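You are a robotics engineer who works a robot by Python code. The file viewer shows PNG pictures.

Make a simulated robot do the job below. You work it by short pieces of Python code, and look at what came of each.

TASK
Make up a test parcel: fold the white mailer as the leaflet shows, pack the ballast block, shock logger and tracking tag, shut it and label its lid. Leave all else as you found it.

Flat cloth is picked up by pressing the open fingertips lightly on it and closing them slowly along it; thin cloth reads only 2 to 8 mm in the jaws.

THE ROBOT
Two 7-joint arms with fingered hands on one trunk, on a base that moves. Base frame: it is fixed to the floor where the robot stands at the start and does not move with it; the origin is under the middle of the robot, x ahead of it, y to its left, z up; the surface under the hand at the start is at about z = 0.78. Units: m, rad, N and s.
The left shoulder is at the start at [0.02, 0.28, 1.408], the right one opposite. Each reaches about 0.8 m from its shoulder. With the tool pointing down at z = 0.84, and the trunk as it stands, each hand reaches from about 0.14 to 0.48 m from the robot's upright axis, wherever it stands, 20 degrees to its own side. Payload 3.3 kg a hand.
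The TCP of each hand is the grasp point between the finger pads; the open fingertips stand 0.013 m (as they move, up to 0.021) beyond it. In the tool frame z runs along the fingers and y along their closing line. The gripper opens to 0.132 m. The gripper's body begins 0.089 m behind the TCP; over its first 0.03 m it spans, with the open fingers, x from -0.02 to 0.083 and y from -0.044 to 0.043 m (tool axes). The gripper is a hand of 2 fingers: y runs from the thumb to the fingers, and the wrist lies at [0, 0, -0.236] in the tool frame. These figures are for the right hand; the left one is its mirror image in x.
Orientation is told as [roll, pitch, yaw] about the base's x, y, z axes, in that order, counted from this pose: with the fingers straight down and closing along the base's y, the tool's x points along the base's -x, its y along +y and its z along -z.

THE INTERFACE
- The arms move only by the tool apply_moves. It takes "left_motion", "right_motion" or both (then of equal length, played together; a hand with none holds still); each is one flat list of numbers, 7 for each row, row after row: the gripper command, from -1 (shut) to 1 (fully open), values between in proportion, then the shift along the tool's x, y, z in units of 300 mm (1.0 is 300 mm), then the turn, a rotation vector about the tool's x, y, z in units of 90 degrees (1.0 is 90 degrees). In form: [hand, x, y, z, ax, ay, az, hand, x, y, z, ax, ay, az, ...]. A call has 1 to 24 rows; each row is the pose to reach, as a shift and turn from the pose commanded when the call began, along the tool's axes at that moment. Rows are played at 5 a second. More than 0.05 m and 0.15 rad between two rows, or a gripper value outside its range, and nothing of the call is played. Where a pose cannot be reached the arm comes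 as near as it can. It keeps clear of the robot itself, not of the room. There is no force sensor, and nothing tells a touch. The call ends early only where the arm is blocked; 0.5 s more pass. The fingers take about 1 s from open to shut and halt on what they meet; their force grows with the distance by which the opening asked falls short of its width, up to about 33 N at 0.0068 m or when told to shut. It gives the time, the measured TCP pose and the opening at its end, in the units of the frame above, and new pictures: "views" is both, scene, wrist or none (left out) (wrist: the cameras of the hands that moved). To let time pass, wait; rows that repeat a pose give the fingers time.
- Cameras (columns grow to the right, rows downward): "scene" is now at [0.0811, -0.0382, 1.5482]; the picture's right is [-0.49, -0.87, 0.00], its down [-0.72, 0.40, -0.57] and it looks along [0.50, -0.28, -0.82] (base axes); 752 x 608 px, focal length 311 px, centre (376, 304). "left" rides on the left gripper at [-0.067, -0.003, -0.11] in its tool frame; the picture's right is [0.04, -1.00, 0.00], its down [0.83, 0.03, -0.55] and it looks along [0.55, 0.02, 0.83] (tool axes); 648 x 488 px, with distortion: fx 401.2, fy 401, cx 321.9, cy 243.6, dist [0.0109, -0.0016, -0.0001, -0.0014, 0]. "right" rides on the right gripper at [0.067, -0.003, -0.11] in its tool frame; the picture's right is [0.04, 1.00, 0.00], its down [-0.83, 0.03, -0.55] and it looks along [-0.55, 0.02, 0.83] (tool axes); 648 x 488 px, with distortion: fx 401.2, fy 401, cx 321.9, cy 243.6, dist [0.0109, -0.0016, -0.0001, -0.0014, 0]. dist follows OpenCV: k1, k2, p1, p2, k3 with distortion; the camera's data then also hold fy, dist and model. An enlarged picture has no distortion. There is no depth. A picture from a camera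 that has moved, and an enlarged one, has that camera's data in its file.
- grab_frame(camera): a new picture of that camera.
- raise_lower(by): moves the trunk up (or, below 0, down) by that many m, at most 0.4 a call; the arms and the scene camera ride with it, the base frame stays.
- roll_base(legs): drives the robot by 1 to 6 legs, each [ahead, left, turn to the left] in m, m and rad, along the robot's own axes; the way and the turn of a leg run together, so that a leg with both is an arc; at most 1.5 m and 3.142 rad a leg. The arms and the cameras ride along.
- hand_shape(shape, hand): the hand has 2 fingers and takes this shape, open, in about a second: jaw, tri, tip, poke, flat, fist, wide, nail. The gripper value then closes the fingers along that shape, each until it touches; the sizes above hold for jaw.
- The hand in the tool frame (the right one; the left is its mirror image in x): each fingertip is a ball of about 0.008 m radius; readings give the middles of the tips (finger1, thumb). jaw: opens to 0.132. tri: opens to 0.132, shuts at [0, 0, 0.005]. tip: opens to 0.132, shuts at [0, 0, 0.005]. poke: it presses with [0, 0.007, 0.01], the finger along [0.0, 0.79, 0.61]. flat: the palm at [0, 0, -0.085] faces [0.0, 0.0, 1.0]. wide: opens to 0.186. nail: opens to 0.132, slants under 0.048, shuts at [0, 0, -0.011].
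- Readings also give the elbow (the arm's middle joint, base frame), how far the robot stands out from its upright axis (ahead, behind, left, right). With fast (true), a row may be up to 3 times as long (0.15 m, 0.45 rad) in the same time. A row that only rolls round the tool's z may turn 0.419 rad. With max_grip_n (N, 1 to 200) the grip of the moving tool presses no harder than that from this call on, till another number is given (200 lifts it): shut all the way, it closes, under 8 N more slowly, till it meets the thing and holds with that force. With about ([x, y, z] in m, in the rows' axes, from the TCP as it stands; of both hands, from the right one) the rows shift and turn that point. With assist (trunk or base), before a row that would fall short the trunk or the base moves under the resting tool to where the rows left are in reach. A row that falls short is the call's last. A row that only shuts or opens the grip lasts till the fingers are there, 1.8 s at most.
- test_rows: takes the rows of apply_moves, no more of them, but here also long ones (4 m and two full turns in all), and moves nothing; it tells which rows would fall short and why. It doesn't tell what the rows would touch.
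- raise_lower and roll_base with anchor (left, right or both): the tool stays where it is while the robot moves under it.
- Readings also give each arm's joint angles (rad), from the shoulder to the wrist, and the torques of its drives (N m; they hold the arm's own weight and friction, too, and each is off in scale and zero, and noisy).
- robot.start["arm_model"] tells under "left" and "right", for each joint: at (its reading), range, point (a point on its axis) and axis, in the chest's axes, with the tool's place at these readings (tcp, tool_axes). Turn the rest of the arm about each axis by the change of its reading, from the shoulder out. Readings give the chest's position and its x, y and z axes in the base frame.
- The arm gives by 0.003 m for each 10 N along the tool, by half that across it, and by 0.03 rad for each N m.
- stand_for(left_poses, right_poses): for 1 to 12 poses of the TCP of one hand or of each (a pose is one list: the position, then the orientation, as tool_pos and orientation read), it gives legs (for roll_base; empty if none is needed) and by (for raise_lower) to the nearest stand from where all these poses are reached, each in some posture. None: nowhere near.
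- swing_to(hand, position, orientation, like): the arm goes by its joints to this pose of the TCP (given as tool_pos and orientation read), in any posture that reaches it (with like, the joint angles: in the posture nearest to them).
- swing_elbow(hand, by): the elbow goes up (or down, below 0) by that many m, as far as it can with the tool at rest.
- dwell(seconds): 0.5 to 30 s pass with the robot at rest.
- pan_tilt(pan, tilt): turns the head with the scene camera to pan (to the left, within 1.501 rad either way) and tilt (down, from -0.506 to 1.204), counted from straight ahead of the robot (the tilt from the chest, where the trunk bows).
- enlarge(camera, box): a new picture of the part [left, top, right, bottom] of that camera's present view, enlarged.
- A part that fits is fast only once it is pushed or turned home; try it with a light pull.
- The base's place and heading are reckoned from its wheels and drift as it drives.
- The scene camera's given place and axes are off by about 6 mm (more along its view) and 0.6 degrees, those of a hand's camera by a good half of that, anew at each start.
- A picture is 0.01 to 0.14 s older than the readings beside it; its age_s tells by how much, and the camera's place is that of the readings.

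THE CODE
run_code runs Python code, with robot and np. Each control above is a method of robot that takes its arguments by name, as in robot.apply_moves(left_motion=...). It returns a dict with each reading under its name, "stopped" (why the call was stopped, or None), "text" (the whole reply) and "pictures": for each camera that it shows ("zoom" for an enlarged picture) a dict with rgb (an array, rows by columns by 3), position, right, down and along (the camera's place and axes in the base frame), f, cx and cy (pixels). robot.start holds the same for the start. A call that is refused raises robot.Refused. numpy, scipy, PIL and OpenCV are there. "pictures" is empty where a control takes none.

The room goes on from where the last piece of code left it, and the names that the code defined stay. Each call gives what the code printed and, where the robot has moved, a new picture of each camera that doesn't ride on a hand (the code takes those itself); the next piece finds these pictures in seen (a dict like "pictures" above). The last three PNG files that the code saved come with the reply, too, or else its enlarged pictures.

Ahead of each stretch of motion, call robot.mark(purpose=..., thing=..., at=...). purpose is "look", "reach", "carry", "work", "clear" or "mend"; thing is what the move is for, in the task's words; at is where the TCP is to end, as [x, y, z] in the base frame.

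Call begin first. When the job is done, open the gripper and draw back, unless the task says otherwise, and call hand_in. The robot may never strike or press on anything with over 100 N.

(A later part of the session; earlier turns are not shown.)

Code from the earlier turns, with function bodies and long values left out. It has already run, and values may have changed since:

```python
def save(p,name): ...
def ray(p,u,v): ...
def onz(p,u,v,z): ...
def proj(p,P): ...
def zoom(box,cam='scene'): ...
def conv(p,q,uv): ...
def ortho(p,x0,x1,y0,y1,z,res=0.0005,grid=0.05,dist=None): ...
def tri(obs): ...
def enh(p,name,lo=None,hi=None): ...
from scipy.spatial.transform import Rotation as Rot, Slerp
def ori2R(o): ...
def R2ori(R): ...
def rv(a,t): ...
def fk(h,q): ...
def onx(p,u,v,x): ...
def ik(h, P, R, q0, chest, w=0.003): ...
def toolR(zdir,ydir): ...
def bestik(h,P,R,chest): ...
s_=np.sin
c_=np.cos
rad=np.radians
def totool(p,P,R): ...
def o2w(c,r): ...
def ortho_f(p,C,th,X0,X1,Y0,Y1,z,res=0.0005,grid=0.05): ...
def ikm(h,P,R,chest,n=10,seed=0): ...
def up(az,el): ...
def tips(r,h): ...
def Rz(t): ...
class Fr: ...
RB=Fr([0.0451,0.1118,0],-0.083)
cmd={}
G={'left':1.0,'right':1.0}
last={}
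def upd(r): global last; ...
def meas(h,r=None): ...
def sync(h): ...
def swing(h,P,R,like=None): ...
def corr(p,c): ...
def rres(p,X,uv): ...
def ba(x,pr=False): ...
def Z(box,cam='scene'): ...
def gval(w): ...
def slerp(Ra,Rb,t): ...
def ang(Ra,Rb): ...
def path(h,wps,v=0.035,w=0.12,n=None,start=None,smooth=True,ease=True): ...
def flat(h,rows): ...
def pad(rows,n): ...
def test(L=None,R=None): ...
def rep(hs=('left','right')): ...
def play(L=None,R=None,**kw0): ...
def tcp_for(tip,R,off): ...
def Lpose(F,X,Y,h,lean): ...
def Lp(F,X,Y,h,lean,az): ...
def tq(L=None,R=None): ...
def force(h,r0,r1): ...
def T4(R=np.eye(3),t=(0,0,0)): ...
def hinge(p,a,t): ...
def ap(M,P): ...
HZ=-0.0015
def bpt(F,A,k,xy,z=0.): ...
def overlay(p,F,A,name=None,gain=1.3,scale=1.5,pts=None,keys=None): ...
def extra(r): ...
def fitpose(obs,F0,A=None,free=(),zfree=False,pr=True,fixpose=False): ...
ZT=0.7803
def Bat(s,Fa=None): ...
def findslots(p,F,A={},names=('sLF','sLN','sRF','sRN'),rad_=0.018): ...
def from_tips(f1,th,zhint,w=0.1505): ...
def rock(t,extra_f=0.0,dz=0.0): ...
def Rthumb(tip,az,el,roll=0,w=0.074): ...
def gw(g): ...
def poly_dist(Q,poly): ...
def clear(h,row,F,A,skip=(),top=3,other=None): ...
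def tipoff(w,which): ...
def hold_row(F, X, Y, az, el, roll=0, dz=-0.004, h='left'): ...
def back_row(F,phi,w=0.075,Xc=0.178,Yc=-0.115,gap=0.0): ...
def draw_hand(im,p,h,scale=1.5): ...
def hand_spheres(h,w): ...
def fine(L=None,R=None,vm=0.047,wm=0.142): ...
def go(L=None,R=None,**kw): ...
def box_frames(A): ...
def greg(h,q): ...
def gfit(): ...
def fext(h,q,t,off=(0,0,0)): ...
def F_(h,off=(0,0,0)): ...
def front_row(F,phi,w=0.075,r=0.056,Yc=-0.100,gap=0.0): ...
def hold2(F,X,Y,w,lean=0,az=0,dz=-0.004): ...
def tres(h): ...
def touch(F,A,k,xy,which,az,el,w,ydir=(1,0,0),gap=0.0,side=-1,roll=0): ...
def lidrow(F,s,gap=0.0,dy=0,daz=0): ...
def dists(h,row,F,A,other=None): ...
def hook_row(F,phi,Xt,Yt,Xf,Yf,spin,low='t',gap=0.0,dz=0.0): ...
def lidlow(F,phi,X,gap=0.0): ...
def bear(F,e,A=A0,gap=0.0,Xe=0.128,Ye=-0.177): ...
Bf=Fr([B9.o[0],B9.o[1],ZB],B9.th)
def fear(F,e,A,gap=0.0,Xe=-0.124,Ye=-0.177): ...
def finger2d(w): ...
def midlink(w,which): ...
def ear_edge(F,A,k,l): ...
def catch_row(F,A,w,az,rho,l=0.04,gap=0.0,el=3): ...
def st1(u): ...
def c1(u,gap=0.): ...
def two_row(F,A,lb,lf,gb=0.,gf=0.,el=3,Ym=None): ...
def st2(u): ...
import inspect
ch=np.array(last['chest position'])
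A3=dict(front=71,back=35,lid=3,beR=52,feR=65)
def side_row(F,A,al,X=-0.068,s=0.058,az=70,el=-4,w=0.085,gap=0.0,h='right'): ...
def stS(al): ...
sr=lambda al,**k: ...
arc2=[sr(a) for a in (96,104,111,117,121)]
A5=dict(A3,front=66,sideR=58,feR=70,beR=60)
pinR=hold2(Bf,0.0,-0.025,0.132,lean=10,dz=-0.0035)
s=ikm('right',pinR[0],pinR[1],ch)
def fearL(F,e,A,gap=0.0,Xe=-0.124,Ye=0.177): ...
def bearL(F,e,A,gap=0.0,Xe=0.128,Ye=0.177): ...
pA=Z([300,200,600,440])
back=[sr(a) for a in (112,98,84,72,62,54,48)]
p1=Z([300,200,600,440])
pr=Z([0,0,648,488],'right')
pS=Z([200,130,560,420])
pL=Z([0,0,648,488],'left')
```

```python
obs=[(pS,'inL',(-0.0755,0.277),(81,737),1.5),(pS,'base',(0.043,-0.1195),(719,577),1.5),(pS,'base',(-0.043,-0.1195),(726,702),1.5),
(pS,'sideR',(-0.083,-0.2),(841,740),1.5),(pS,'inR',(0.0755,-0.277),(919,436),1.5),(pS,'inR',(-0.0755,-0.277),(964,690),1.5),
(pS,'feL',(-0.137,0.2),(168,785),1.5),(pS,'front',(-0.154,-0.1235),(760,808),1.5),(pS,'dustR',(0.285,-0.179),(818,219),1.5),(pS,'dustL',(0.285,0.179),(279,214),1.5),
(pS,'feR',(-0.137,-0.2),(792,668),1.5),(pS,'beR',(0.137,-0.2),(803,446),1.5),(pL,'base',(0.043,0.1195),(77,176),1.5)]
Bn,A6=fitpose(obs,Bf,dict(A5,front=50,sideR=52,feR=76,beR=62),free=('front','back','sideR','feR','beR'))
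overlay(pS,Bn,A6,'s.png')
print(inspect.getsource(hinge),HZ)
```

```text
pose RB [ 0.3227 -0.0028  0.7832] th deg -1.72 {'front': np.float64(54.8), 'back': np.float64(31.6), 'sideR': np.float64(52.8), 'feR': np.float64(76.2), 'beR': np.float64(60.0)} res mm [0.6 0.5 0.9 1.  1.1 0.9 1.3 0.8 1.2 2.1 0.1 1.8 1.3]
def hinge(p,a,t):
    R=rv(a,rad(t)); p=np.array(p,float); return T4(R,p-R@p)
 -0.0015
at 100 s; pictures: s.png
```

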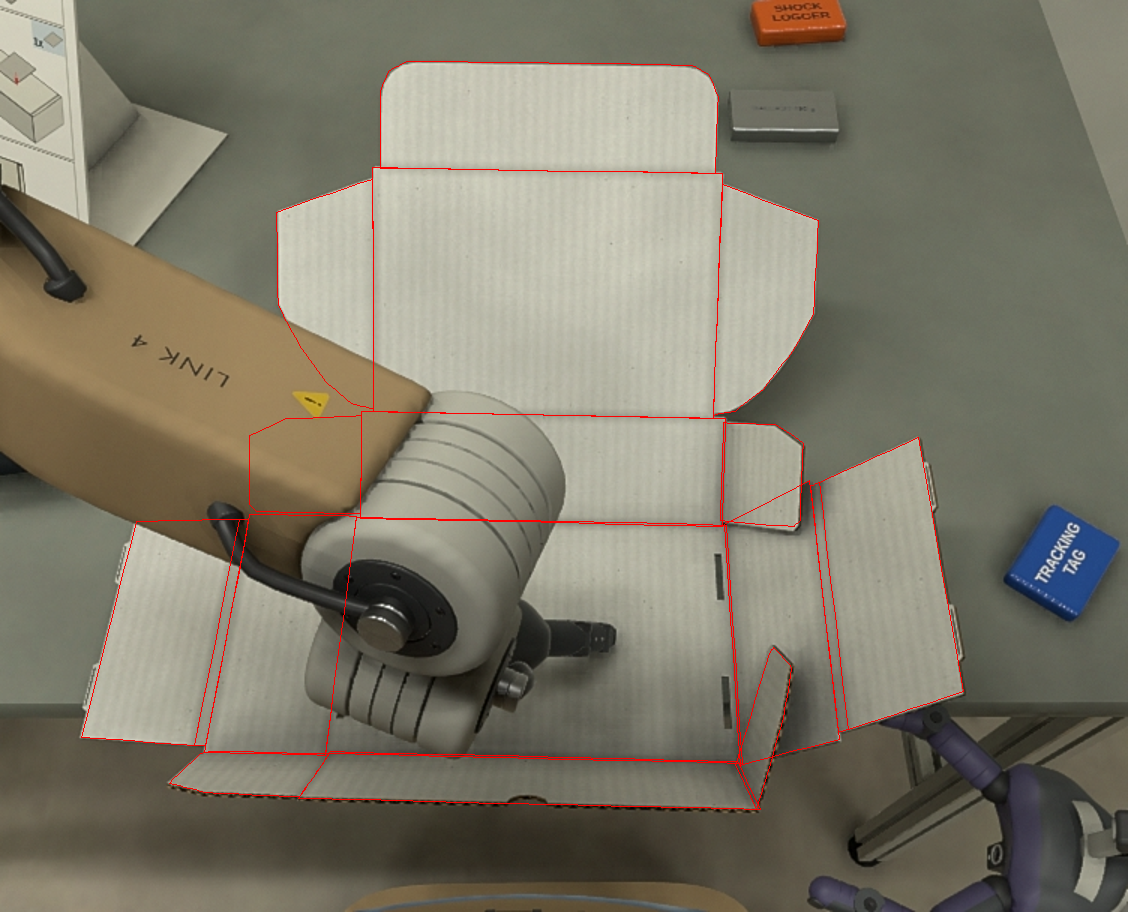

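```python
Bf=Bn
def pinch_row(F,al,s=0.067,w=0.04,X=0.0,off=0.0,lean=0,side='R',g=None):
    sg=-1 if side=='R' else 1
    M=box_frames({'side'+side:al})['side'+side]
    c=F.p(ap(M,[X,sg*(0.1265+s),-0.0015+off]))
    z=M[:3,:3]@np.array([s_(rad(lean)),-sg*c_(rad(lean)),0]); y=M[:3,:3]@np.array([0,0,1.])
    R=F.r(toolR(z,y)); return (c-R@[0,0,0.005],R,gval(w) if g is None else g)
Lrow=cmd['left']+(G['left'],)
P0,R0c=cmd['right']; print(Bf.inv(P0))
al=A6['sideR']
e1=pinch_row(Bf,al,s=0.105,w=0.06,X=-0.115); e2=pinch_row(Bf,al,s=0.108,w=0.055,X=-0.05); e3=pinch_row(Bf,al,s=0.092,w=0.045,X=-0.008); e4=pinch_row(Bf,al,s=0.067,w=0.03,X=0.0)
print(np.degrees(ang(R0c,e1[1])),Bf.inv(e1[0]))
wp=[(P0+Bf.R@[-0.04,-0.008,0.002],slerp(R0c,e1[1],0.12),gval(0.08)),(Bf.p([-0.15,-0.19,0.07]),slerp(R0c,e1[1],0.55),gval(0.07)),e1,e2,e3,e4]
ap2=path('right',wp,v=0.03,w=0.13)
for r in ap2: print(Bf.inv(r[0]).round(3),clear('right',r,Bf,A6,top=4,other=Lrow))
arc3=[pinch_row(Bf,a,g=-1,w=0) for a in (57,64,72,79,85,89)]
for a,r in zip((57,64,72,79,85,89),arc3): print(a,clear('right',r,Bf,dict(A6,sideR=a,feR=max(76,a),beR=a),skip=('ftip','ttip','fdist','tdist'),top=4,other=Lrow))
print(tq(None,fine(None,ap2+arc3)[1]))
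print(ikm('right',arc3[-1][0],arc3[-1][1],ch),ikm('right',e4[0],e4[1],ch))
```

```text
[-0.1103 -0.1734  0.0355]
109.24885924454779 [-0.115  -0.193   0.0861]
[-0.122 -0.176  0.036] ftip-sideR 8, ftip-spR 11, ftip-inR 15, fdist-sideR 17
[-0.14  -0.18   0.038] ftip-sideR 8, ftip-spR 11, ftip-inR 13, fdist-sideR 14
[-0.149 -0.182  0.041] ftip-sideR 13, fdist-sideR 17, ftip-spR 17, ftip-inR 18
[-0.15  -0.184  0.046] ftip-sideR 15, fhub2-inR 16, fdist-inR 17, fdist-sideR 17
[-0.15  -0.185  0.051] fhub2-inR 14, fmid-inR 16, fdist-inR 18, ftip-sideR 20
[-0.15  -0.186  0.056] fhub1-inR 14, fmid-inR 15, fhub2-inR 15, fdist-inR 21
[-0.15  -0.188  0.061] fhub1-inR 11, fmid-inR 15, fhub2-inR 19, fprox-inR 21
[-0.15  -0.189  0.066] fhub1-inR 13, fmid-inR 19, fprox-inR 19, fhub2-inR 25
[-0.148 -0.19   0.07 ] fhub1-inR 17, fprox-inR 21, fmid-inR 24, fhub2-inR 30
[-0.144 -0.191  0.073] fhub1-inR 23, fprox-inR 24, fmid-inR 28, fhub2-inR 34
[-0.139 -0.191  0.075] fprox-inR 28, fhub1-inR 28, fmid-inR 33, fhub2-inR 37
[-0.134 -0.191  0.077] fprox-inR 33, fhub1-inR 34, fmid-inR 38, fhub2-inR 40
[-0.129 -0.192  0.08 ] fprox-inR 39, ftip-feR 40, fhub1-inR 40, fhub2-inR 43
[-0.124 -0.192  0.082] ftip-feR 39, fprox-inR 44, ftip-inR 44, fhub2-inR 45
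[-0.118 -0.193  0.084] ftip-feR 38, ftip-inR 43, fdist-feR 45, fdist-inR 46
[-0.103 -0.193  0.086] ftip-feR 31, ftip-inR 35, ttip-inR 35, fdist-feR 39
[-0.078 -0.194  0.087] ftip-feR 24, ttip-inR 27, ftip-inR 27, tdist-inR 31
[-0.05  -0.193  0.086] ftip-feR 17, ftip-inR 25, ttip-inR 25, fdist-feR 26
[-0.024 -0.187  0.079] ttip-inR 22, ftip-inR 22, ftip-feR 23, ttip-spR 26
[-0.004 -0.177  0.066] palm-inR 16, ftip-spR 17, ttip-spR 17, ftip-inR 17
[ 0.    -0.17   0.056] palm-inR 4, ttip-sideR 13, ftip-sideR 13, ttip-spR 14
57 palm-inR 4, fhub2-inR 9, thub2-inR 9, fhub2-spR 9
64 palm-inR 4, fhub2-inR 9, thub2-inR 9, fhub2-spR 9
72 palm-inR 4, fhub2-inR 9, thub2-inR 9, fhub2-spR 9
79 palm-inR 4, fhub2-inR 9, thub2-inR 9, fhub2-spR 9
85 palm-inR 4, fhub2-inR 9, thub2-inR 9, fhub2-spR 9
89 palm-inR 4, thub2-inR 9, fhub2-inR 9, thub2-spR 9
every row is in reach
(np.float64(2.8127022205375492e-12), np.float64(0.29999998787268534), 5, array([ 1.6069,  0.3042, -1.9844,  1.9731, -1.1661, -0.122 ,  1.7486])) (np.float64(2.3186933132178355e-10), np.float64(0.49423482472912195), 5, array([ 0.6514,  1.0251, -1.0341,  1.9945, -0.9718, -0.073 ,  0.7807]))
at 100 s; pictures: scene
```

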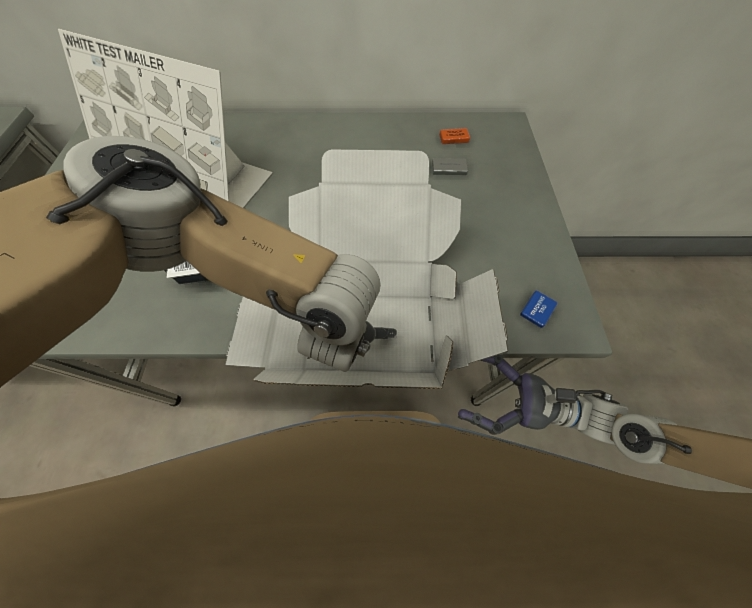

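```python
robot.mark(purpose='reach',thing='right side wall of the white mailer',at=[float(x) for x in e4[0]])
r=go(R=ap2)
pr=Z([0,0,648,488],'right'); overlay(pr,Bf,A6,'r.png')
pS=Z([300,200,600,440]); overlay(pS,Bf,A6,'s.png')
print(Bf.inv(tips(last,'right')))
```

```text
right RB [ 0.3174 -0.1719  0.8375] err mm [-0.2  0.9 -1.5] rot [ 0.003  0.002 -0.005] w 0.0242 
   q [1.213, 0.965, -1.745, 1.96, -0.668, 0.023, 0.883] tau [6.88, 1.44, 3.1, 2.86, 0.68, 0.17, -0.02] tips [[-0.0003, 0.0131, 0.0026], [-0.0001, -0.0179, 0.0033]]
t 104.3 chest [0.0514, 0.1062, 1.2376]
[[ 0.0001 -0.1571  0.0602]
 [-0.0002 -0.1813  0.0408]]
at 104 s; pictures: scene, r.png, s.png
```

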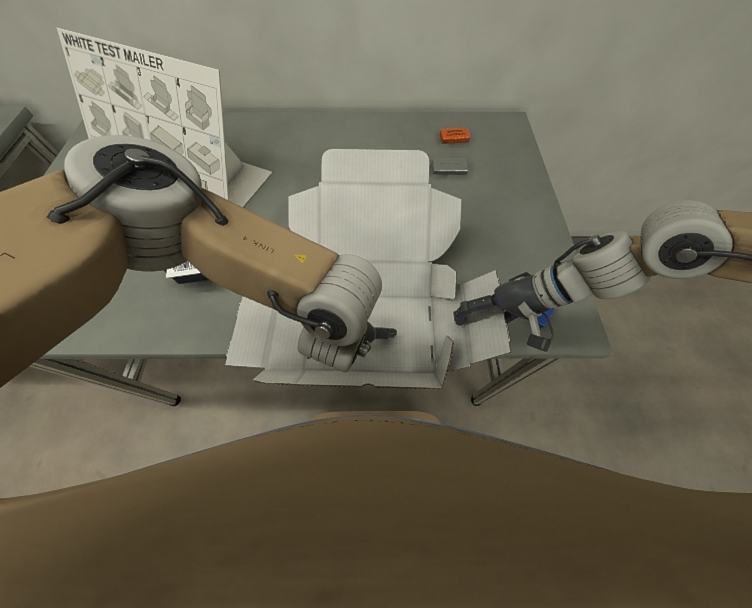

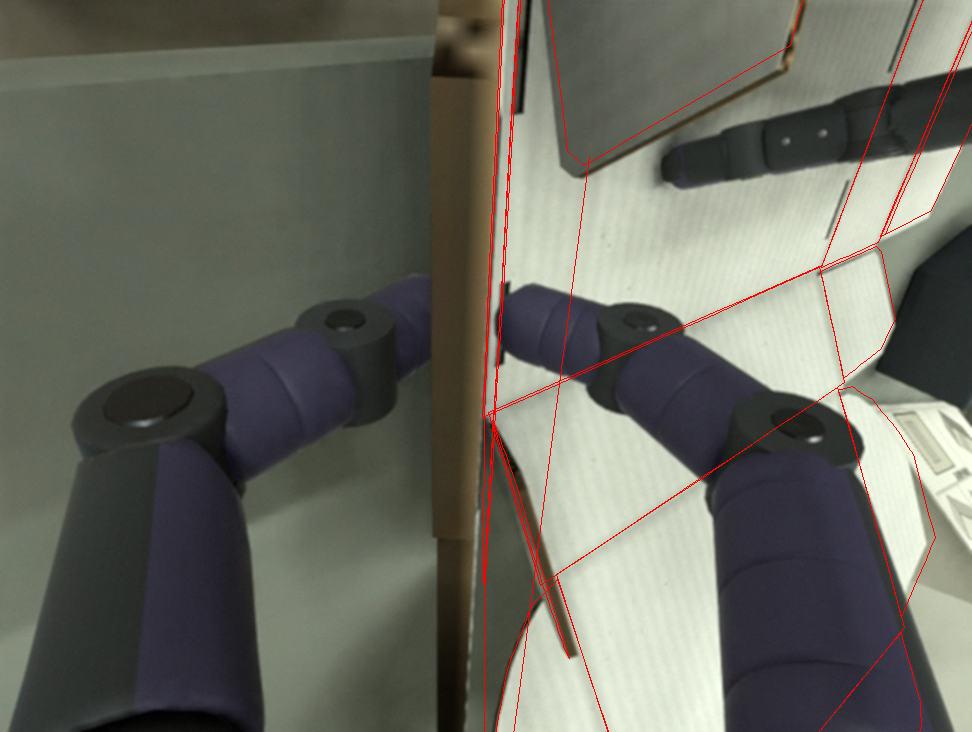

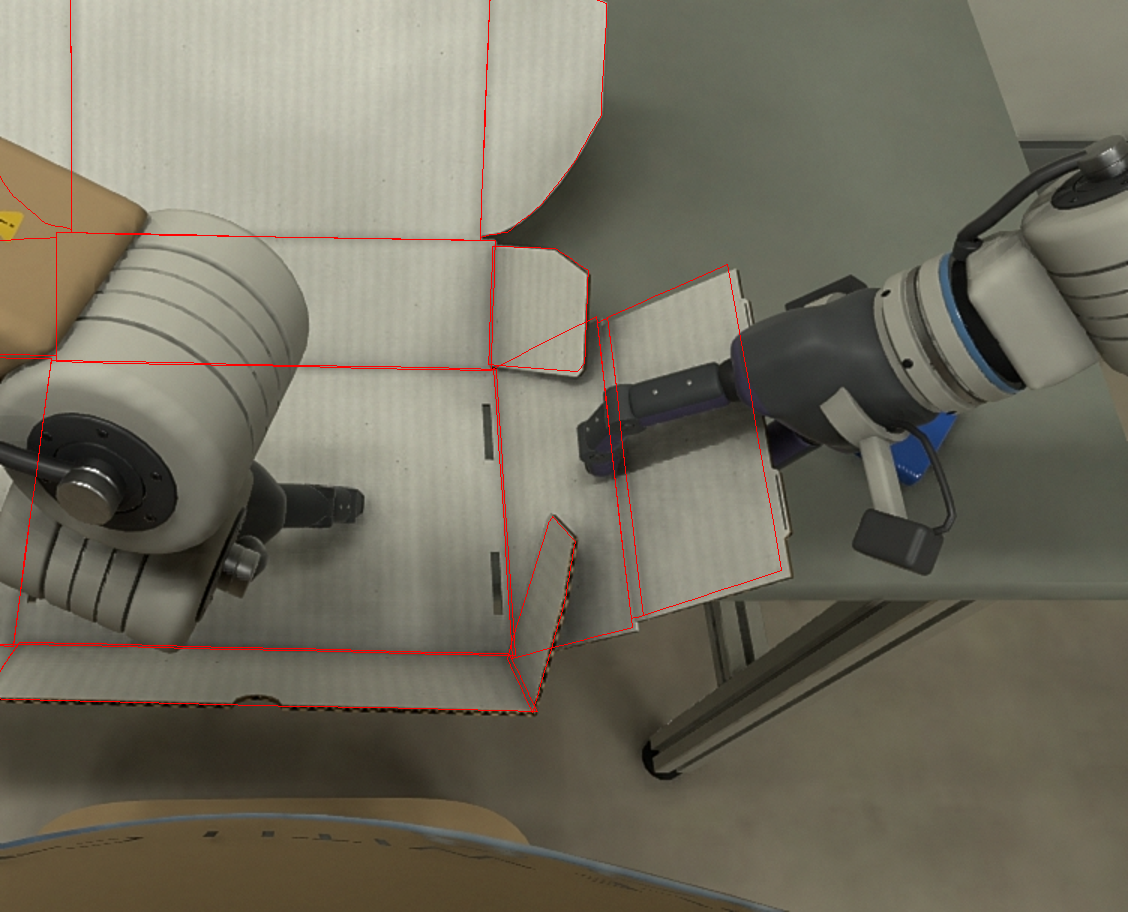

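```python
rows=[(e4[0],e4[1],-1)]+[pinch_row(Bf,a,g=-1,s=s) for a,s in ((56,0.067),(63,0.0668),(71,0.0665),(78,0.066),(84,0.0655),(88,0.065),(89,0.063),(89,0.0615))]
robot.mark(purpose='work',thing='right side wall of the white mailer',at=[float(x) for x in rows[-1][0]])
r=go(R=rows)
print(F_('left'),F_('right')); print(Bf.inv(tips(last,'right')))
A7=dict(A6,sideR=89,feR=89,beR=89)
pr=Z([0,0,648,488],'right'); overlay(pr,Bf,A7,'r.png')
pS=Z([260,170,600,440]); overlay(pS,Bf,A7,'s.png')
```

```text
right RB [ 0.3189 -0.1288  0.852 ] err mm [-0.   1.6  3.8] rot [ 0.002 -0.003 -0.006] w 0.001 
   q [1.539, 0.243, -1.874, 1.869, -1.264, -0.141, 1.649] tau [7.88, -0.41, 1.89, -1.05, 0.18, -0.4, -0.07] tips [[-0.0003, 0.0065, 0.0037], [-0.0003, -0.0044, 0.0028]]
t 107.8 chest [0.052, 0.1085, 1.2403]
[-1.8 -0.2 -9. ] [  2.1   0.7 -14.3]
[[ 0.0003 -0.1195  0.0652]
 [ 0.0002 -0.1304  0.0659]]
at 108 s; pictures: scene, r.png, s.png
```

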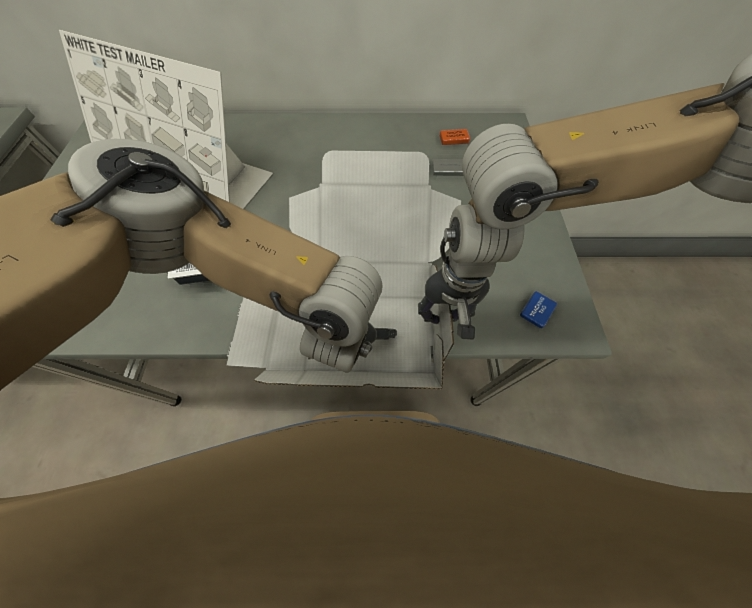

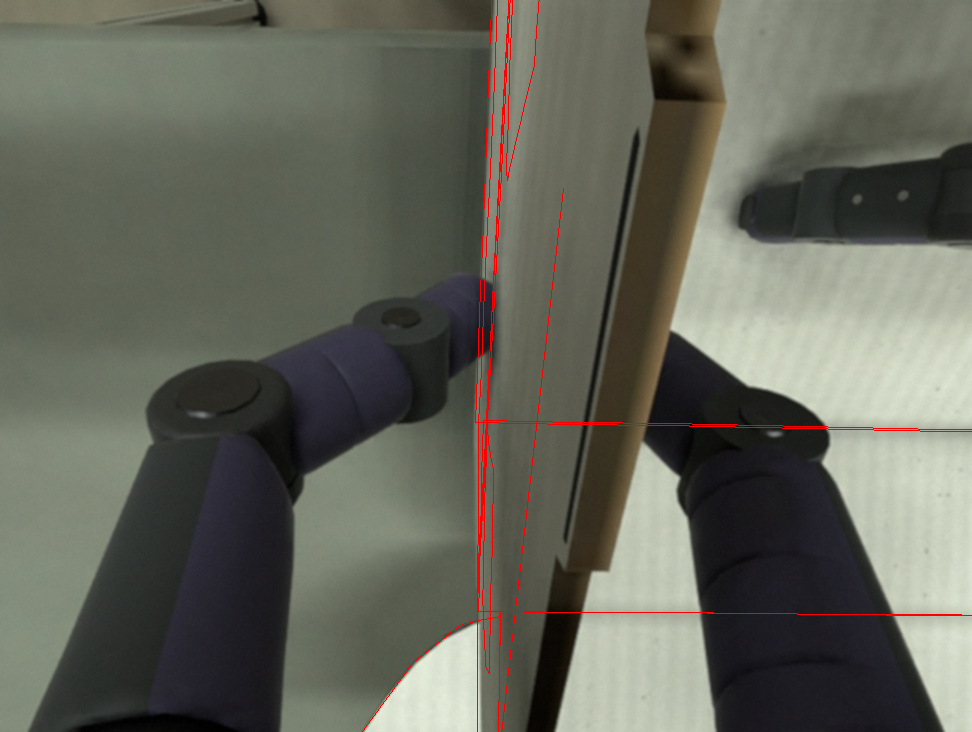

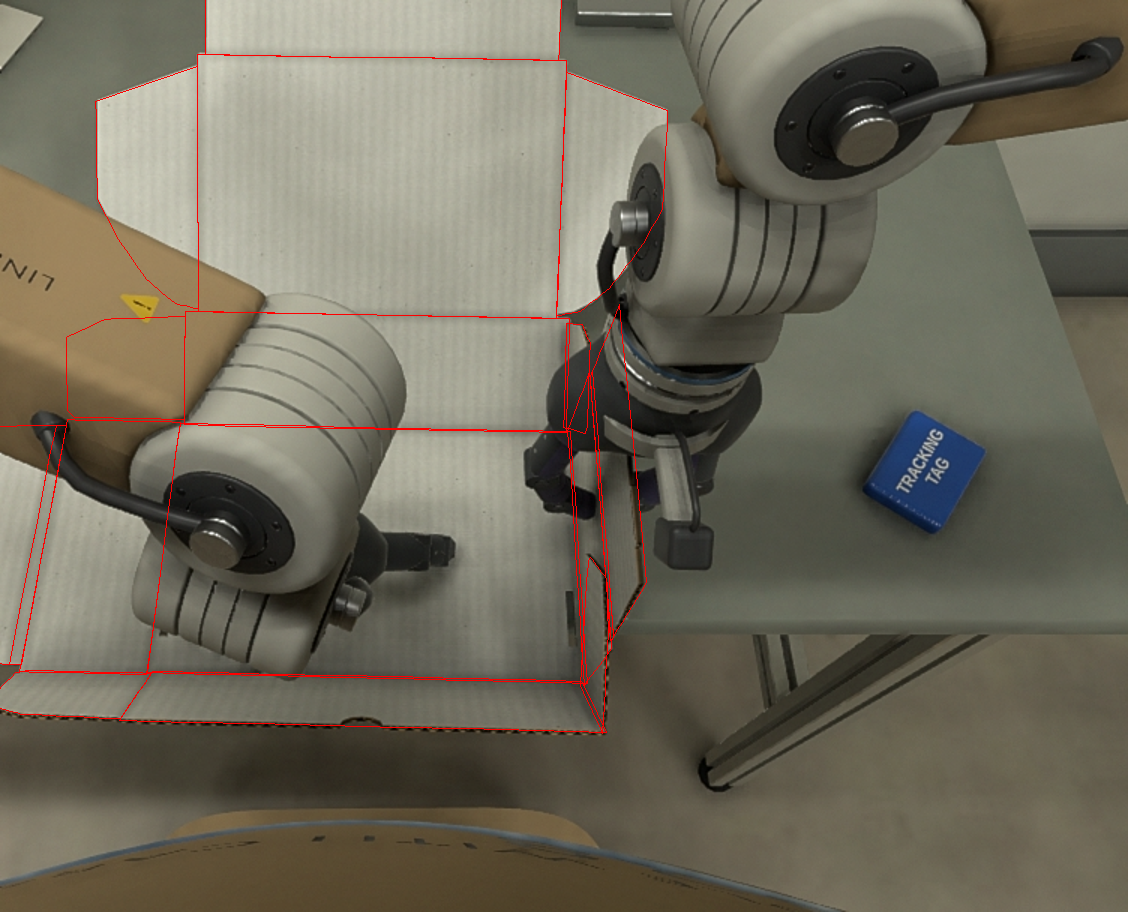

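```python
Rrow=cmd['right']+(G['right'],)
ch=np.array(last['chest position'])
def fearL(F,e,A,gap=0.0,r=0.05,l=0.042): 
    return touch(F,dict(A,feL=e),'feL',(-0.082-r,0.1235+l),'t',-np.interp(e,[0,60,130],[82,90,90]),np.interp(e,[0,70],[20,28]),np.interp(e,[0,70],[0.07,0.05]),gap=gap)
fw=lambda e:float(np.interp(e,[0,15,60,127],[55,60,74,74]))
for e in (0,15,35,60,90,110,127):
    B=dict(A7,front=fw(e)); r=fearL(Bf,e,B); print('fe',e,Bf.inv(r[0]).round(3),clear('left',r,Bf,dict(B,feL=e),skip=('ttip',),top=4,other=Rrow))
def dispd(row,h='left'):
    P,R,g=row; C,r,nm=hand_spheres(h,gw(g)); Wr=RB.inv(P+C@R.T)
    lo=np.array([0.43,0.30,0.7]); hi=np.array([0.575,0.435,ZT+0.075]); d=np.linalg.norm(np.maximum(0,np.maximum(lo-Wr,Wr-hi)),axis=1)-r
    return '%s-disp %.0f'%(nm[d.argmin()],d.min()*1000)
A8=dict(A7,front=70,feL=62)
best=[]
for az in (-70,-76,-82,-88):
  for el in (8,14,20):
    for w in (0.07,0.10,0.132):
      for roll in (0,-10,-20):
        r=touch(Bf,A8,'beL',(0.136,0.186),'f',az,el,w,roll=roll)
        D,nm=dists('left',r,Bf,A8); m=(nm!='ftip')
        own=D['beL'][m].min(); oth=min(D[k].min() for k in D if k not in('beL','disp')); dd=float(dispd(r).split()[1])/1000
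        best.append((min(own+0.009,oth,dd/2),az,el,w,roll,round(own,4),round(oth,4),dd))
best.sort(reverse=True)
for b in best[:12]: print(b)
```

```text
fe 0 [-0.076  0.175  0.037] tdist-feL 1, thub2-feL 2, tmid-feL 5, thub1-feL 16
fe 15 [-0.065  0.175  0.046] tdist-feL 4, thub2-feL 7, tmid-feL 13, thub1-feL 24
fe 35 [-0.049  0.17   0.054] tdist-feL 7, thub2-feL 13, tmid-feL 21, thub1-feL 35
fe 60 [-0.031  0.158  0.057] tdist-feL 9, thub2-feL 16, ftip-feL 23, tmid-feL 26
fe 90 [-0.022  0.138  0.06 ] tdist-feL 9, thub2-feL 15, ftip-feL 21, tmid-feL 26
fe 110 [-0.021  0.123  0.061] tdist-feL 7, thub2-feL 12, tmid-feL 21, thub2-front 27
fe 127 [-0.024  0.111  0.06 ] tdist-feL 5, thub2-feL 8, tmid-feL 15, tmid-front 21
(0.005, -76, 8, 0.1, -10, np.float64(-0.003), np.float64(0.0059), 0.01)
(np.float64(0.004980781495490957), -70, 8, 0.1, -20, np.float64(-0.004), np.float64(0.0134), 0.022)
(np.float64(0.004906742965820134), -70, 8, 0.1, -10, np.float64(-0.0041), np.float64(0.0049), 0.022)
(np.float64(0.004691479413366536), -76, 14, 0.1, -10, np.float64(-0.0043), np.float64(0.0133), 0.01)
(0.0045, -76, 14, 0.1, -20, np.float64(-0.0042), np.float64(0.0135), 0.009)
(0.004, -70, 20, 0.07, -10, np.float64(-0.004), np.float64(0.0132), 0.008)
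(0.004, -70, 20, 0.07, -20, np.float64(-0.0035), np.float64(0.0134), 0.008)
(0.004, -70, 14, 0.07, -10, np.float64(-0.0027), np.float64(0.0133), 0.008)
(0.004, -76, 8, 0.1, -20, np.float64(-0.0029), np.float64(0.0134), 0.008)
(np.float64(0.00384318921716424), -82, 8, 0.132, -10, np.float64(-0.0052), np.float64(0.0044), 0.013)
(np.float64(0.0037993520782003375), -70, 14, 0.1, -20, np.float64(-0.0052), np.float64(0.0134), 0.022)
(np.float64(0.003729886224491368), -70, 14, 0.1, -10, np.float64(-0.0053), np.float64(0.0133), 0.023)
at 108 s; pictures: none, as the robot has not moved
```

```python
f0=fearL(Bf,0,dict(A7,front=55),gap=0.008); fpre=(f0[0]+Bf.R@[-0.004,0.055,0.012],f0[1],f0[2])
q0=np.array(last['left_joint angles'])
s=ikm('left',fpre[0],fpre[1],ch); print(s); q1=s[3]
print(ikm('left',*fearL(Bf,127,dict(A7,front=74))[:2],ch))
Rq=[fk('left',q0+(q1-q0)*u)[1] for u in np.linspace(0,1,41)]
print('total turn',np.degrees(sum(ang(a,b) for a,b in zip(Rq[:-1],Rq[1:]))))
for u in np.linspace(0,1,9):
    p,R,_,_=fk('left',q0+(q1-q0)*u); print(round(u,2),Bf.inv(p+ch).round(3),'z',(Bf.R.T@R[:,2]).round(2),'cam',(-Bf.R.T@R[:,0]).round(2))
```

```text
(np.float64(1.891585601236123e-13), np.float64(0.8223774967548815), 5, array([ 0.367 ,  1.0596, -1.0755,  1.5435, -0.6437,  0.7404,  1.7702]))
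(np.float64(1.3152523652314708e-08), np.float64(0.7214861769397026), 5, array([ 0.7255,  0.7567, -1.256 ,  1.5894, -0.7446,  0.3926,  2.0397]))
total turn 278.7088002346546
0.0 [-0.001  0.059  0.019] z [ 0.45  0.   -0.9 ] cam [0.9  0.01 0.45]
0.12 [-0.057  0.065 -0.016] z [ 0.15 -0.05 -0.99] cam [0.79 0.61 0.09]
0.25 [-0.104  0.06  -0.031] z [-0.1  -0.18 -0.98] cam [ 0.28  0.94 -0.2 ]
0.38 [-0.133  0.054 -0.031] z [-0.27 -0.37 -0.89] cam [-0.36  0.9  -0.26]
0.5 [-0.141  0.055 -0.021] z [-0.32 -0.57 -0.76] cam [-0.82  0.56 -0.07]
0.62 [-0.133  0.073 -0.009] z [-0.28 -0.73 -0.62] cam [-0.95  0.13  0.27]
0.75 [-0.115  0.11   0.005] z [-0.16 -0.85 -0.5 ] cam [-0.76 -0.21  0.61]
0.88 [-0.098  0.164  0.022] z [-0.01 -0.91 -0.41] cam [-0.39 -0.37  0.84]
1.0 [-0.087  0.23   0.045] z [ 0.13 -0.93 -0.34] cam [-0.   -0.34  0.94]
at 108 s; pictures: none, as the robot has not moved
```

```python
P0,R0c=cmd['left']
dR0=R0c@Rq[0].T; dR1=fpre[1]@Rq[-1].T
def Rtr(u):
    R=fk('left',q0+(q1-q0)*u)[1]; return slerp(dR0,dR1,u)@R
uu=np.linspace(0,1,201); Ru=[Rtr(u) for u in uu]; cum=np.r_[0,np.cumsum([ang(a,b) for a,b in zip(Ru[:-1],Ru[1:])])]
steps=np.r_[0.03,0.07,0.11,np.full(33,0.14),0.1,0.05]; steps*=cum[-1]/steps.sum(); print(steps.max(),len(steps))
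us=np.interp(np.cumsum(steps),cum,uu); N=len(us)
from scipy.interpolate import PchipInterpolator as PI
kn=[0,3,7,14,24,32,N]; Pk=np.array([Bf.inv(P0),Bf.inv(P0)+[-0.008,0.004,0.055],[-0.01,0.09,0.125],[-0.02,0.16,0.145],[-0.05,0.215,0.125],[-0.078,0.238,0.08],Bf.inv(fpre[0])])
f=PI(kn,Pk)
tr=[(Bf.p(f(i+1)),Rtr(us[i]),gval(np.interp(i,[3,14],[0.132,0.07]))) for i in range(N)]
B0=dict(A7,front=55)
ent=path('left',[f0],v=0.025,start=tr[-1],ease=False)
for i,r in enumerate(tr+ent):
    if i%2==0 or i>N-2: print(i,Bf.inv(r[0]).round(3),clear('left',r,Bf,B0,top=3,other=Rrow),dispd(r))
LL,_=fine(tr+ent,None); print(len(LL))
import io,contextlib
def tq_long(h,rows):
    # test a long path by a thinned list of rows
    idx=np.unique(np.round(np.linspace(0,len(rows)-1,min(len(rows),24))).astype(int))
    t=robot.test_rows(**{h+'_motion':flat(h,[rows[i] for i in idx])}); return t['text']
print(tq_long('left',LL))
```

```text
0.13804571082028846 38
0 [-0.005  0.033  0.028] ftip-base 14, ttip-base 16, ftip-table 17 ftip-disp 214
2 [-0.009  0.037  0.064] thub2-other fhub1 40, ftip-base 46, ftip-sideL 49 ftip-disp 219
4 [-0.01   0.059  0.1  ] ttip-other fhub1 64, ftip-base 79, ftip-sideL 79 ftip-disp 216
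6 [-0.01   0.09   0.125] ftip-feL 85, ftip-front 87, fdist-feL 91 ftip-disp 214
8 [-0.012  0.113  0.134] ftip-feL 86, ftip-front 89, fdist-feL 94 cam-disp 212
10 [-0.015  0.134  0.141] ftip-feL 91, ftip-front 96, fdist-feL 99 cam-disp 194
12 [-0.018  0.152  0.145] ftip-feL 98, ftip-front 103, fdist-feL 106 thub2-disp 181
14 [-0.022  0.167  0.145] ftip-feL 103, ftip-front 109, fdist-feL 111 thub2-disp 157
16 [-0.027  0.18   0.143] ftip-feL 105, ftip-front 112, ttip-sideL 113 thub1-disp 132
18 [-0.033  0.192  0.139] ttip-inL 104, ttip-spL 104, ttip-sideL 105 thub1-disp 113
20 [-0.04   0.202  0.134] ttip-inL 95, ttip-spL 96, ttip-sideL 98 thub1-disp 106
22 [-0.047  0.211  0.128] ttip-inL 87, ttip-table 90, ttip-feL 90 thub1-disp 112
24 [-0.053  0.219  0.121] ttip-feL 77, ttip-inL 79, ttip-table 82 thub1-disp 127
26 [-0.061  0.227  0.111] ttip-feL 64, ttip-inL 70, tdist-inL 72 box-disp 128
28 [-0.069  0.233  0.099] ttip-feL 53, ttip-inL 61, tdist-feL 63 box-disp 125
30 [-0.076  0.237  0.086] ttip-feL 45, tdist-feL 55, ttip-inL 58 box-disp 131
32 [-0.08   0.238  0.074] ttip-feL 36, tdist-feL 47, thub2-feL 56 fhub1-disp 127
34 [-0.084  0.237  0.063] ttip-feL 28, tdist-feL 38, thub2-feL 47 fhub1-disp 120
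36 [-0.086  0.233  0.051] ttip-feL 19, tdist-feL 29, thub2-feL 38 fhub1-disp 122
37 [-0.087  0.23   0.045] ttip-feL 16, tdist-feL 26, thub2-feL 35 fhub1-disp 124
38 [-0.086  0.212  0.041] ttip-feL 6, tdist-feL 12, thub2-feL 19 fhub1-disp 127
39 [-0.084  0.194  0.037] ttip-feL 6, tdist-feL 8, thub2-feL 11 fhub1-disp 132
40 [-0.083  0.175  0.033] ttip-feL 8, tdist-feL 9, thub2-feL 10 fhub1-disp 140
41
left hand would fall short: row 15, 16, 17, 18, 19, 20, 21, 22, 23, 24 (row 15: joint 3, 4 at its end (1 is at the shoulder); short by 0.005 m and 3.473 rad; another posture of the arm reaches the last pose; with assist the robot looks for a place from which the rows are in reach)
left fingertips at the last pose, as now bent (base frame): [[0.377, 0.262, 0.817], [0.229, 0.261, 0.811]]
at 108 s; pictures: scene
```

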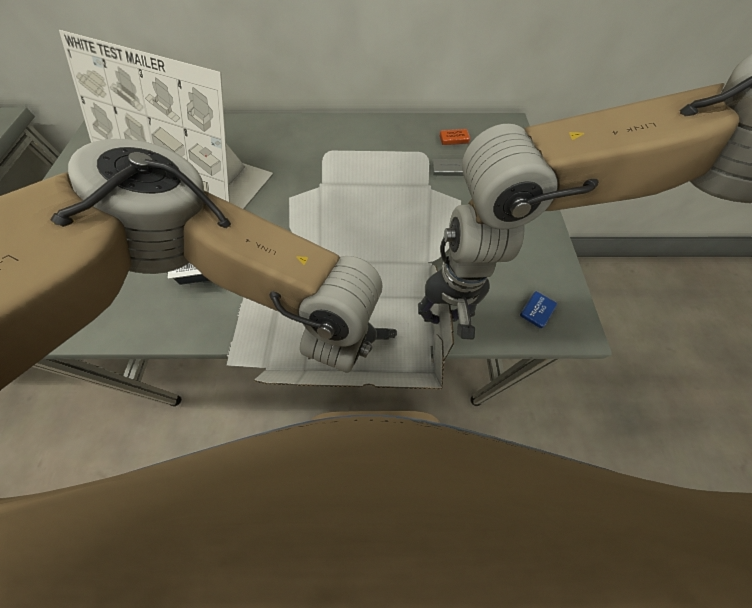

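```python
def flat_u(h,rows):
    P0,R0_=cmd[h]; out=[]; prev=np.zeros(3)
    for P,R,g in rows:
        v=Rot.from_matrix(R0_.T@R).as_rotvec(); a=np.linalg.norm(v)
        if a>1e-6:
            v2=v/a*(a-2*np.pi)
            if np.linalg.norm(v2-prev)<np.linalg.norm(v-prev): v=v2
        prev=v
        out+=[float(g)]+list(R0_.T@(P-P0)/0.3)+list(v/(np.pi/2))
    return [float(a) for a in out]
idx=np.unique(np.round(np.linspace(0,len(LL)-1,24)).astype(int))
print(robot.test_rows(left_motion=flat_u('left',[LL[i] for i in idx]))['text'])
print(robot.test_rows(left_motion=flat_u('left',LL[:20]))['text'])
```

```text
every row is in reach
left fingertips at the last pose, as now bent (base frame): [[0.377, 0.262, 0.817], [0.229, 0.261, 0.811]]
every row is in reach
left fingertips at the last pose, as now bent (base frame): [[0.298, 0.251, 0.958], [0.402, 0.311, 0.872]]
at 108 s; pictures: scene
```

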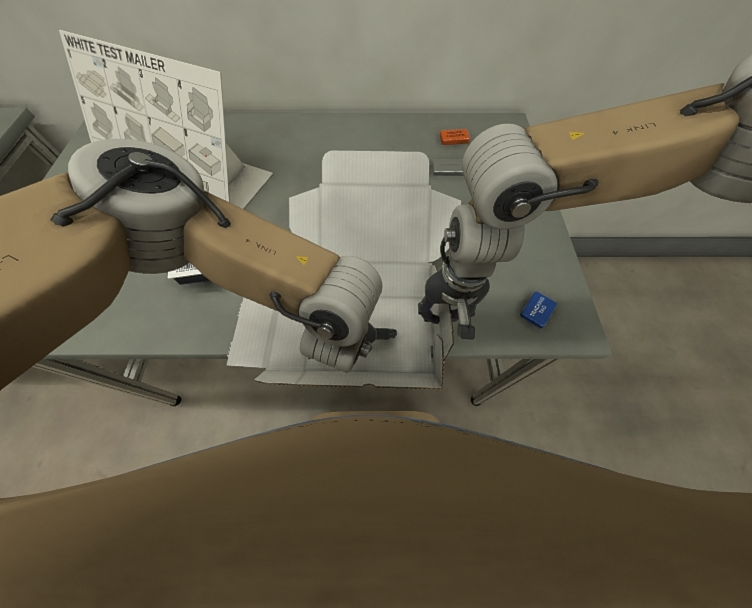

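```python
Pr,Rr=cmd['right']; d=Bf.R@np.array([0,-0.0032,-0.002])
Rrows=[(Pr+d*0.5,Rr,-1),(Pr+d,Rr,-1)]
robot.mark(purpose='reach',thing='left front ear of the white mailer',at=[float(x) for x in fpre[0]])
r=play(tr,Rrows)
print(F_('left'),F_('right')); print(Bf.inv(tips(last,'right')))
pL=Z([0,0,648,488],'left'); overlay(pL,Bf,B0,'l.png')
pS=Z([200,130,560,420]); overlay(pS,Bf,B0,'s.png')
```

```text
left RB [0.2419 0.2303 0.8268] err mm [-0.8  0.1 -1.2] rot [-0.005  0.002 -0.   ] w 0.071 
   q [0.527, 1.229, -1.497, 1.688, -0.171, 0.757, 1.977] tau [5.15, 6.95, 3.15, 2.13, 0.46, 0.85, 0.06] tips [[-0.0004, 0.0442, 0.0061], [0.0, -0.0441, 0.0053]]
right RB [ 0.3195 -0.1309  0.8495] err mm [0.7 2.8 3.3] rot [ 0.002 -0.003 -0.006] w 0.0011 
   q [1.569, 0.257, -1.881, 1.894, -1.255, -0.124, 1.658] tau [6.98, 0.01, 1.26, -1.41, 0.05, -0.53, -0.06] tips [[-0.0003, 0.0065, 0.0037], [-0.0003, -0.0044, 0.0028]]
t 117.1 chest [0.0512, 0.1111, 1.2321]
[-1.1  1.2  1.9] [  2.8   0.4 -17.3]
[[ 0.001  -0.1215  0.0627]
 [ 0.0009 -0.1324  0.0634]]
at 117 s; pictures: scene, l.png, s.png
```

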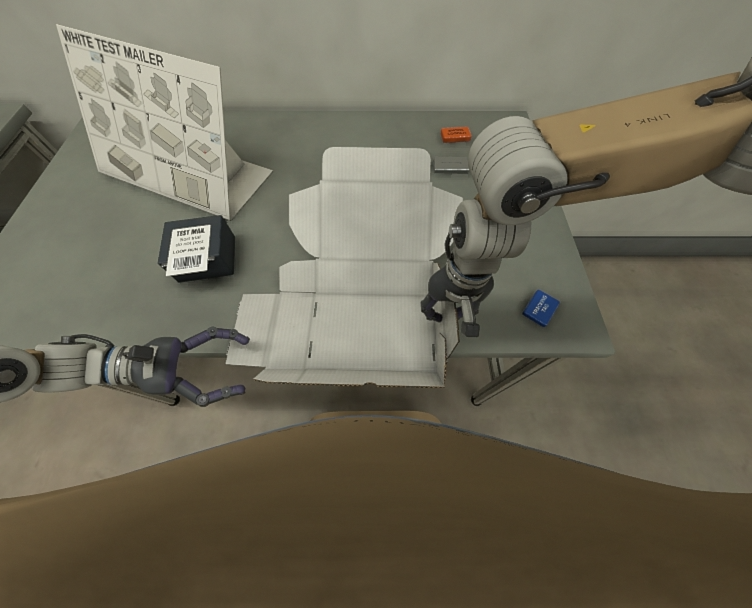

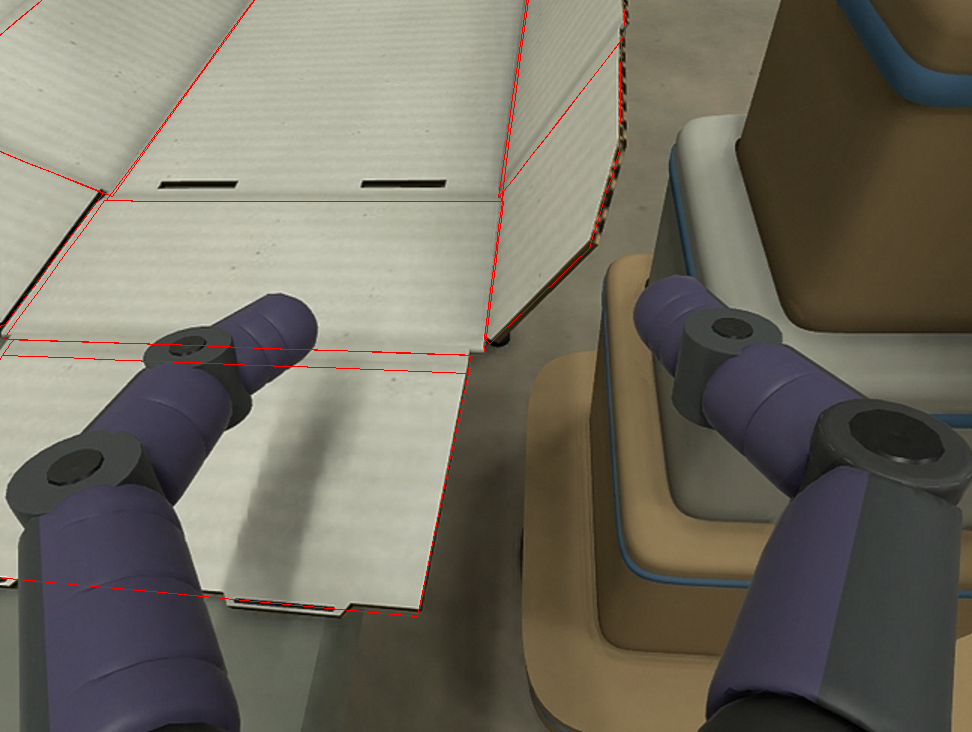

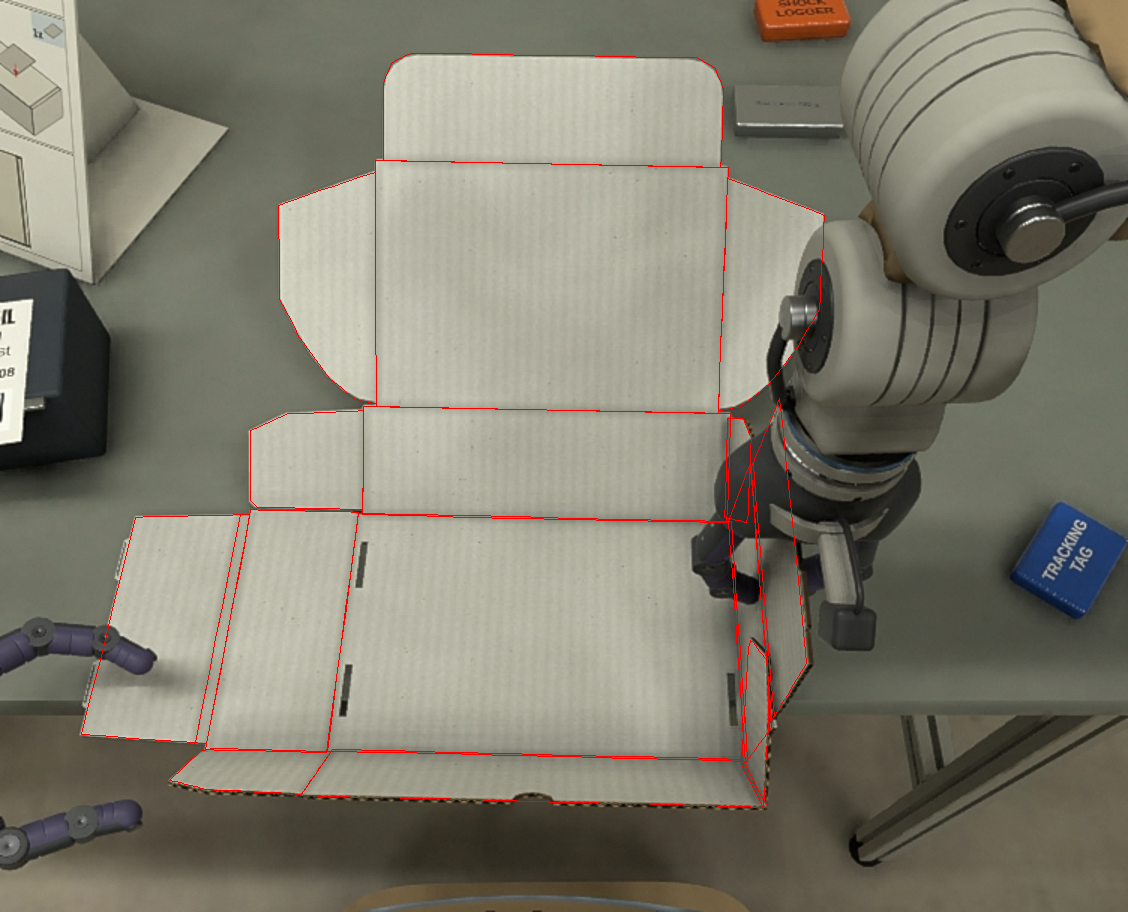

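```python
fe_rows=[fearL(Bf,e,dict(A7,front=fw(e))) for e in (5,18,34,51,68,85,101,115,126)]
robot.mark(purpose='work',thing='left front ear of the white mailer',at=[float(x) for x in fe_rows[-1][0]])
r=go(L=ent[:-1]+[fearL(Bf,0,B0,gap=0.004)]+fe_rows)
print(F_('left'),F_('right')); print(Bf.inv(tips(last,'right')))
B1=dict(A7,front=74,feL=126)
pL=Z([0,0,648,488],'left'); overlay(pL,Bf,B1,'l.png')
pS=Z([200,130,560,420]); overlay(pS,Bf,B1,'s.png')
```

```text
left RB [0.3006 0.1095 0.8421] err mm [-1.6  0.3 -1. ] rot [-0.002  0.005  0.001] w 0.0502 
   q [0.796, 0.918, -1.433, 1.758, -0.51, 0.375, 2.164] tau [8.94, 2.25, 5.36, 2.9, 1.4, 0.45, 0.06] tips [[0.0, 0.033, 0.0052], [0.0004, -0.0327, 0.0049]]
t 119.8 chest [0.0521, 0.1105, 1.2322]
[ 1.8 -2.4  0.6] [ -0.2   0.8 -15.6]
[[ 0.0007 -0.122   0.0639]
 [ 0.0006 -0.1329  0.0646]]
at 120 s; pictures: scene, l.png, s.png
```

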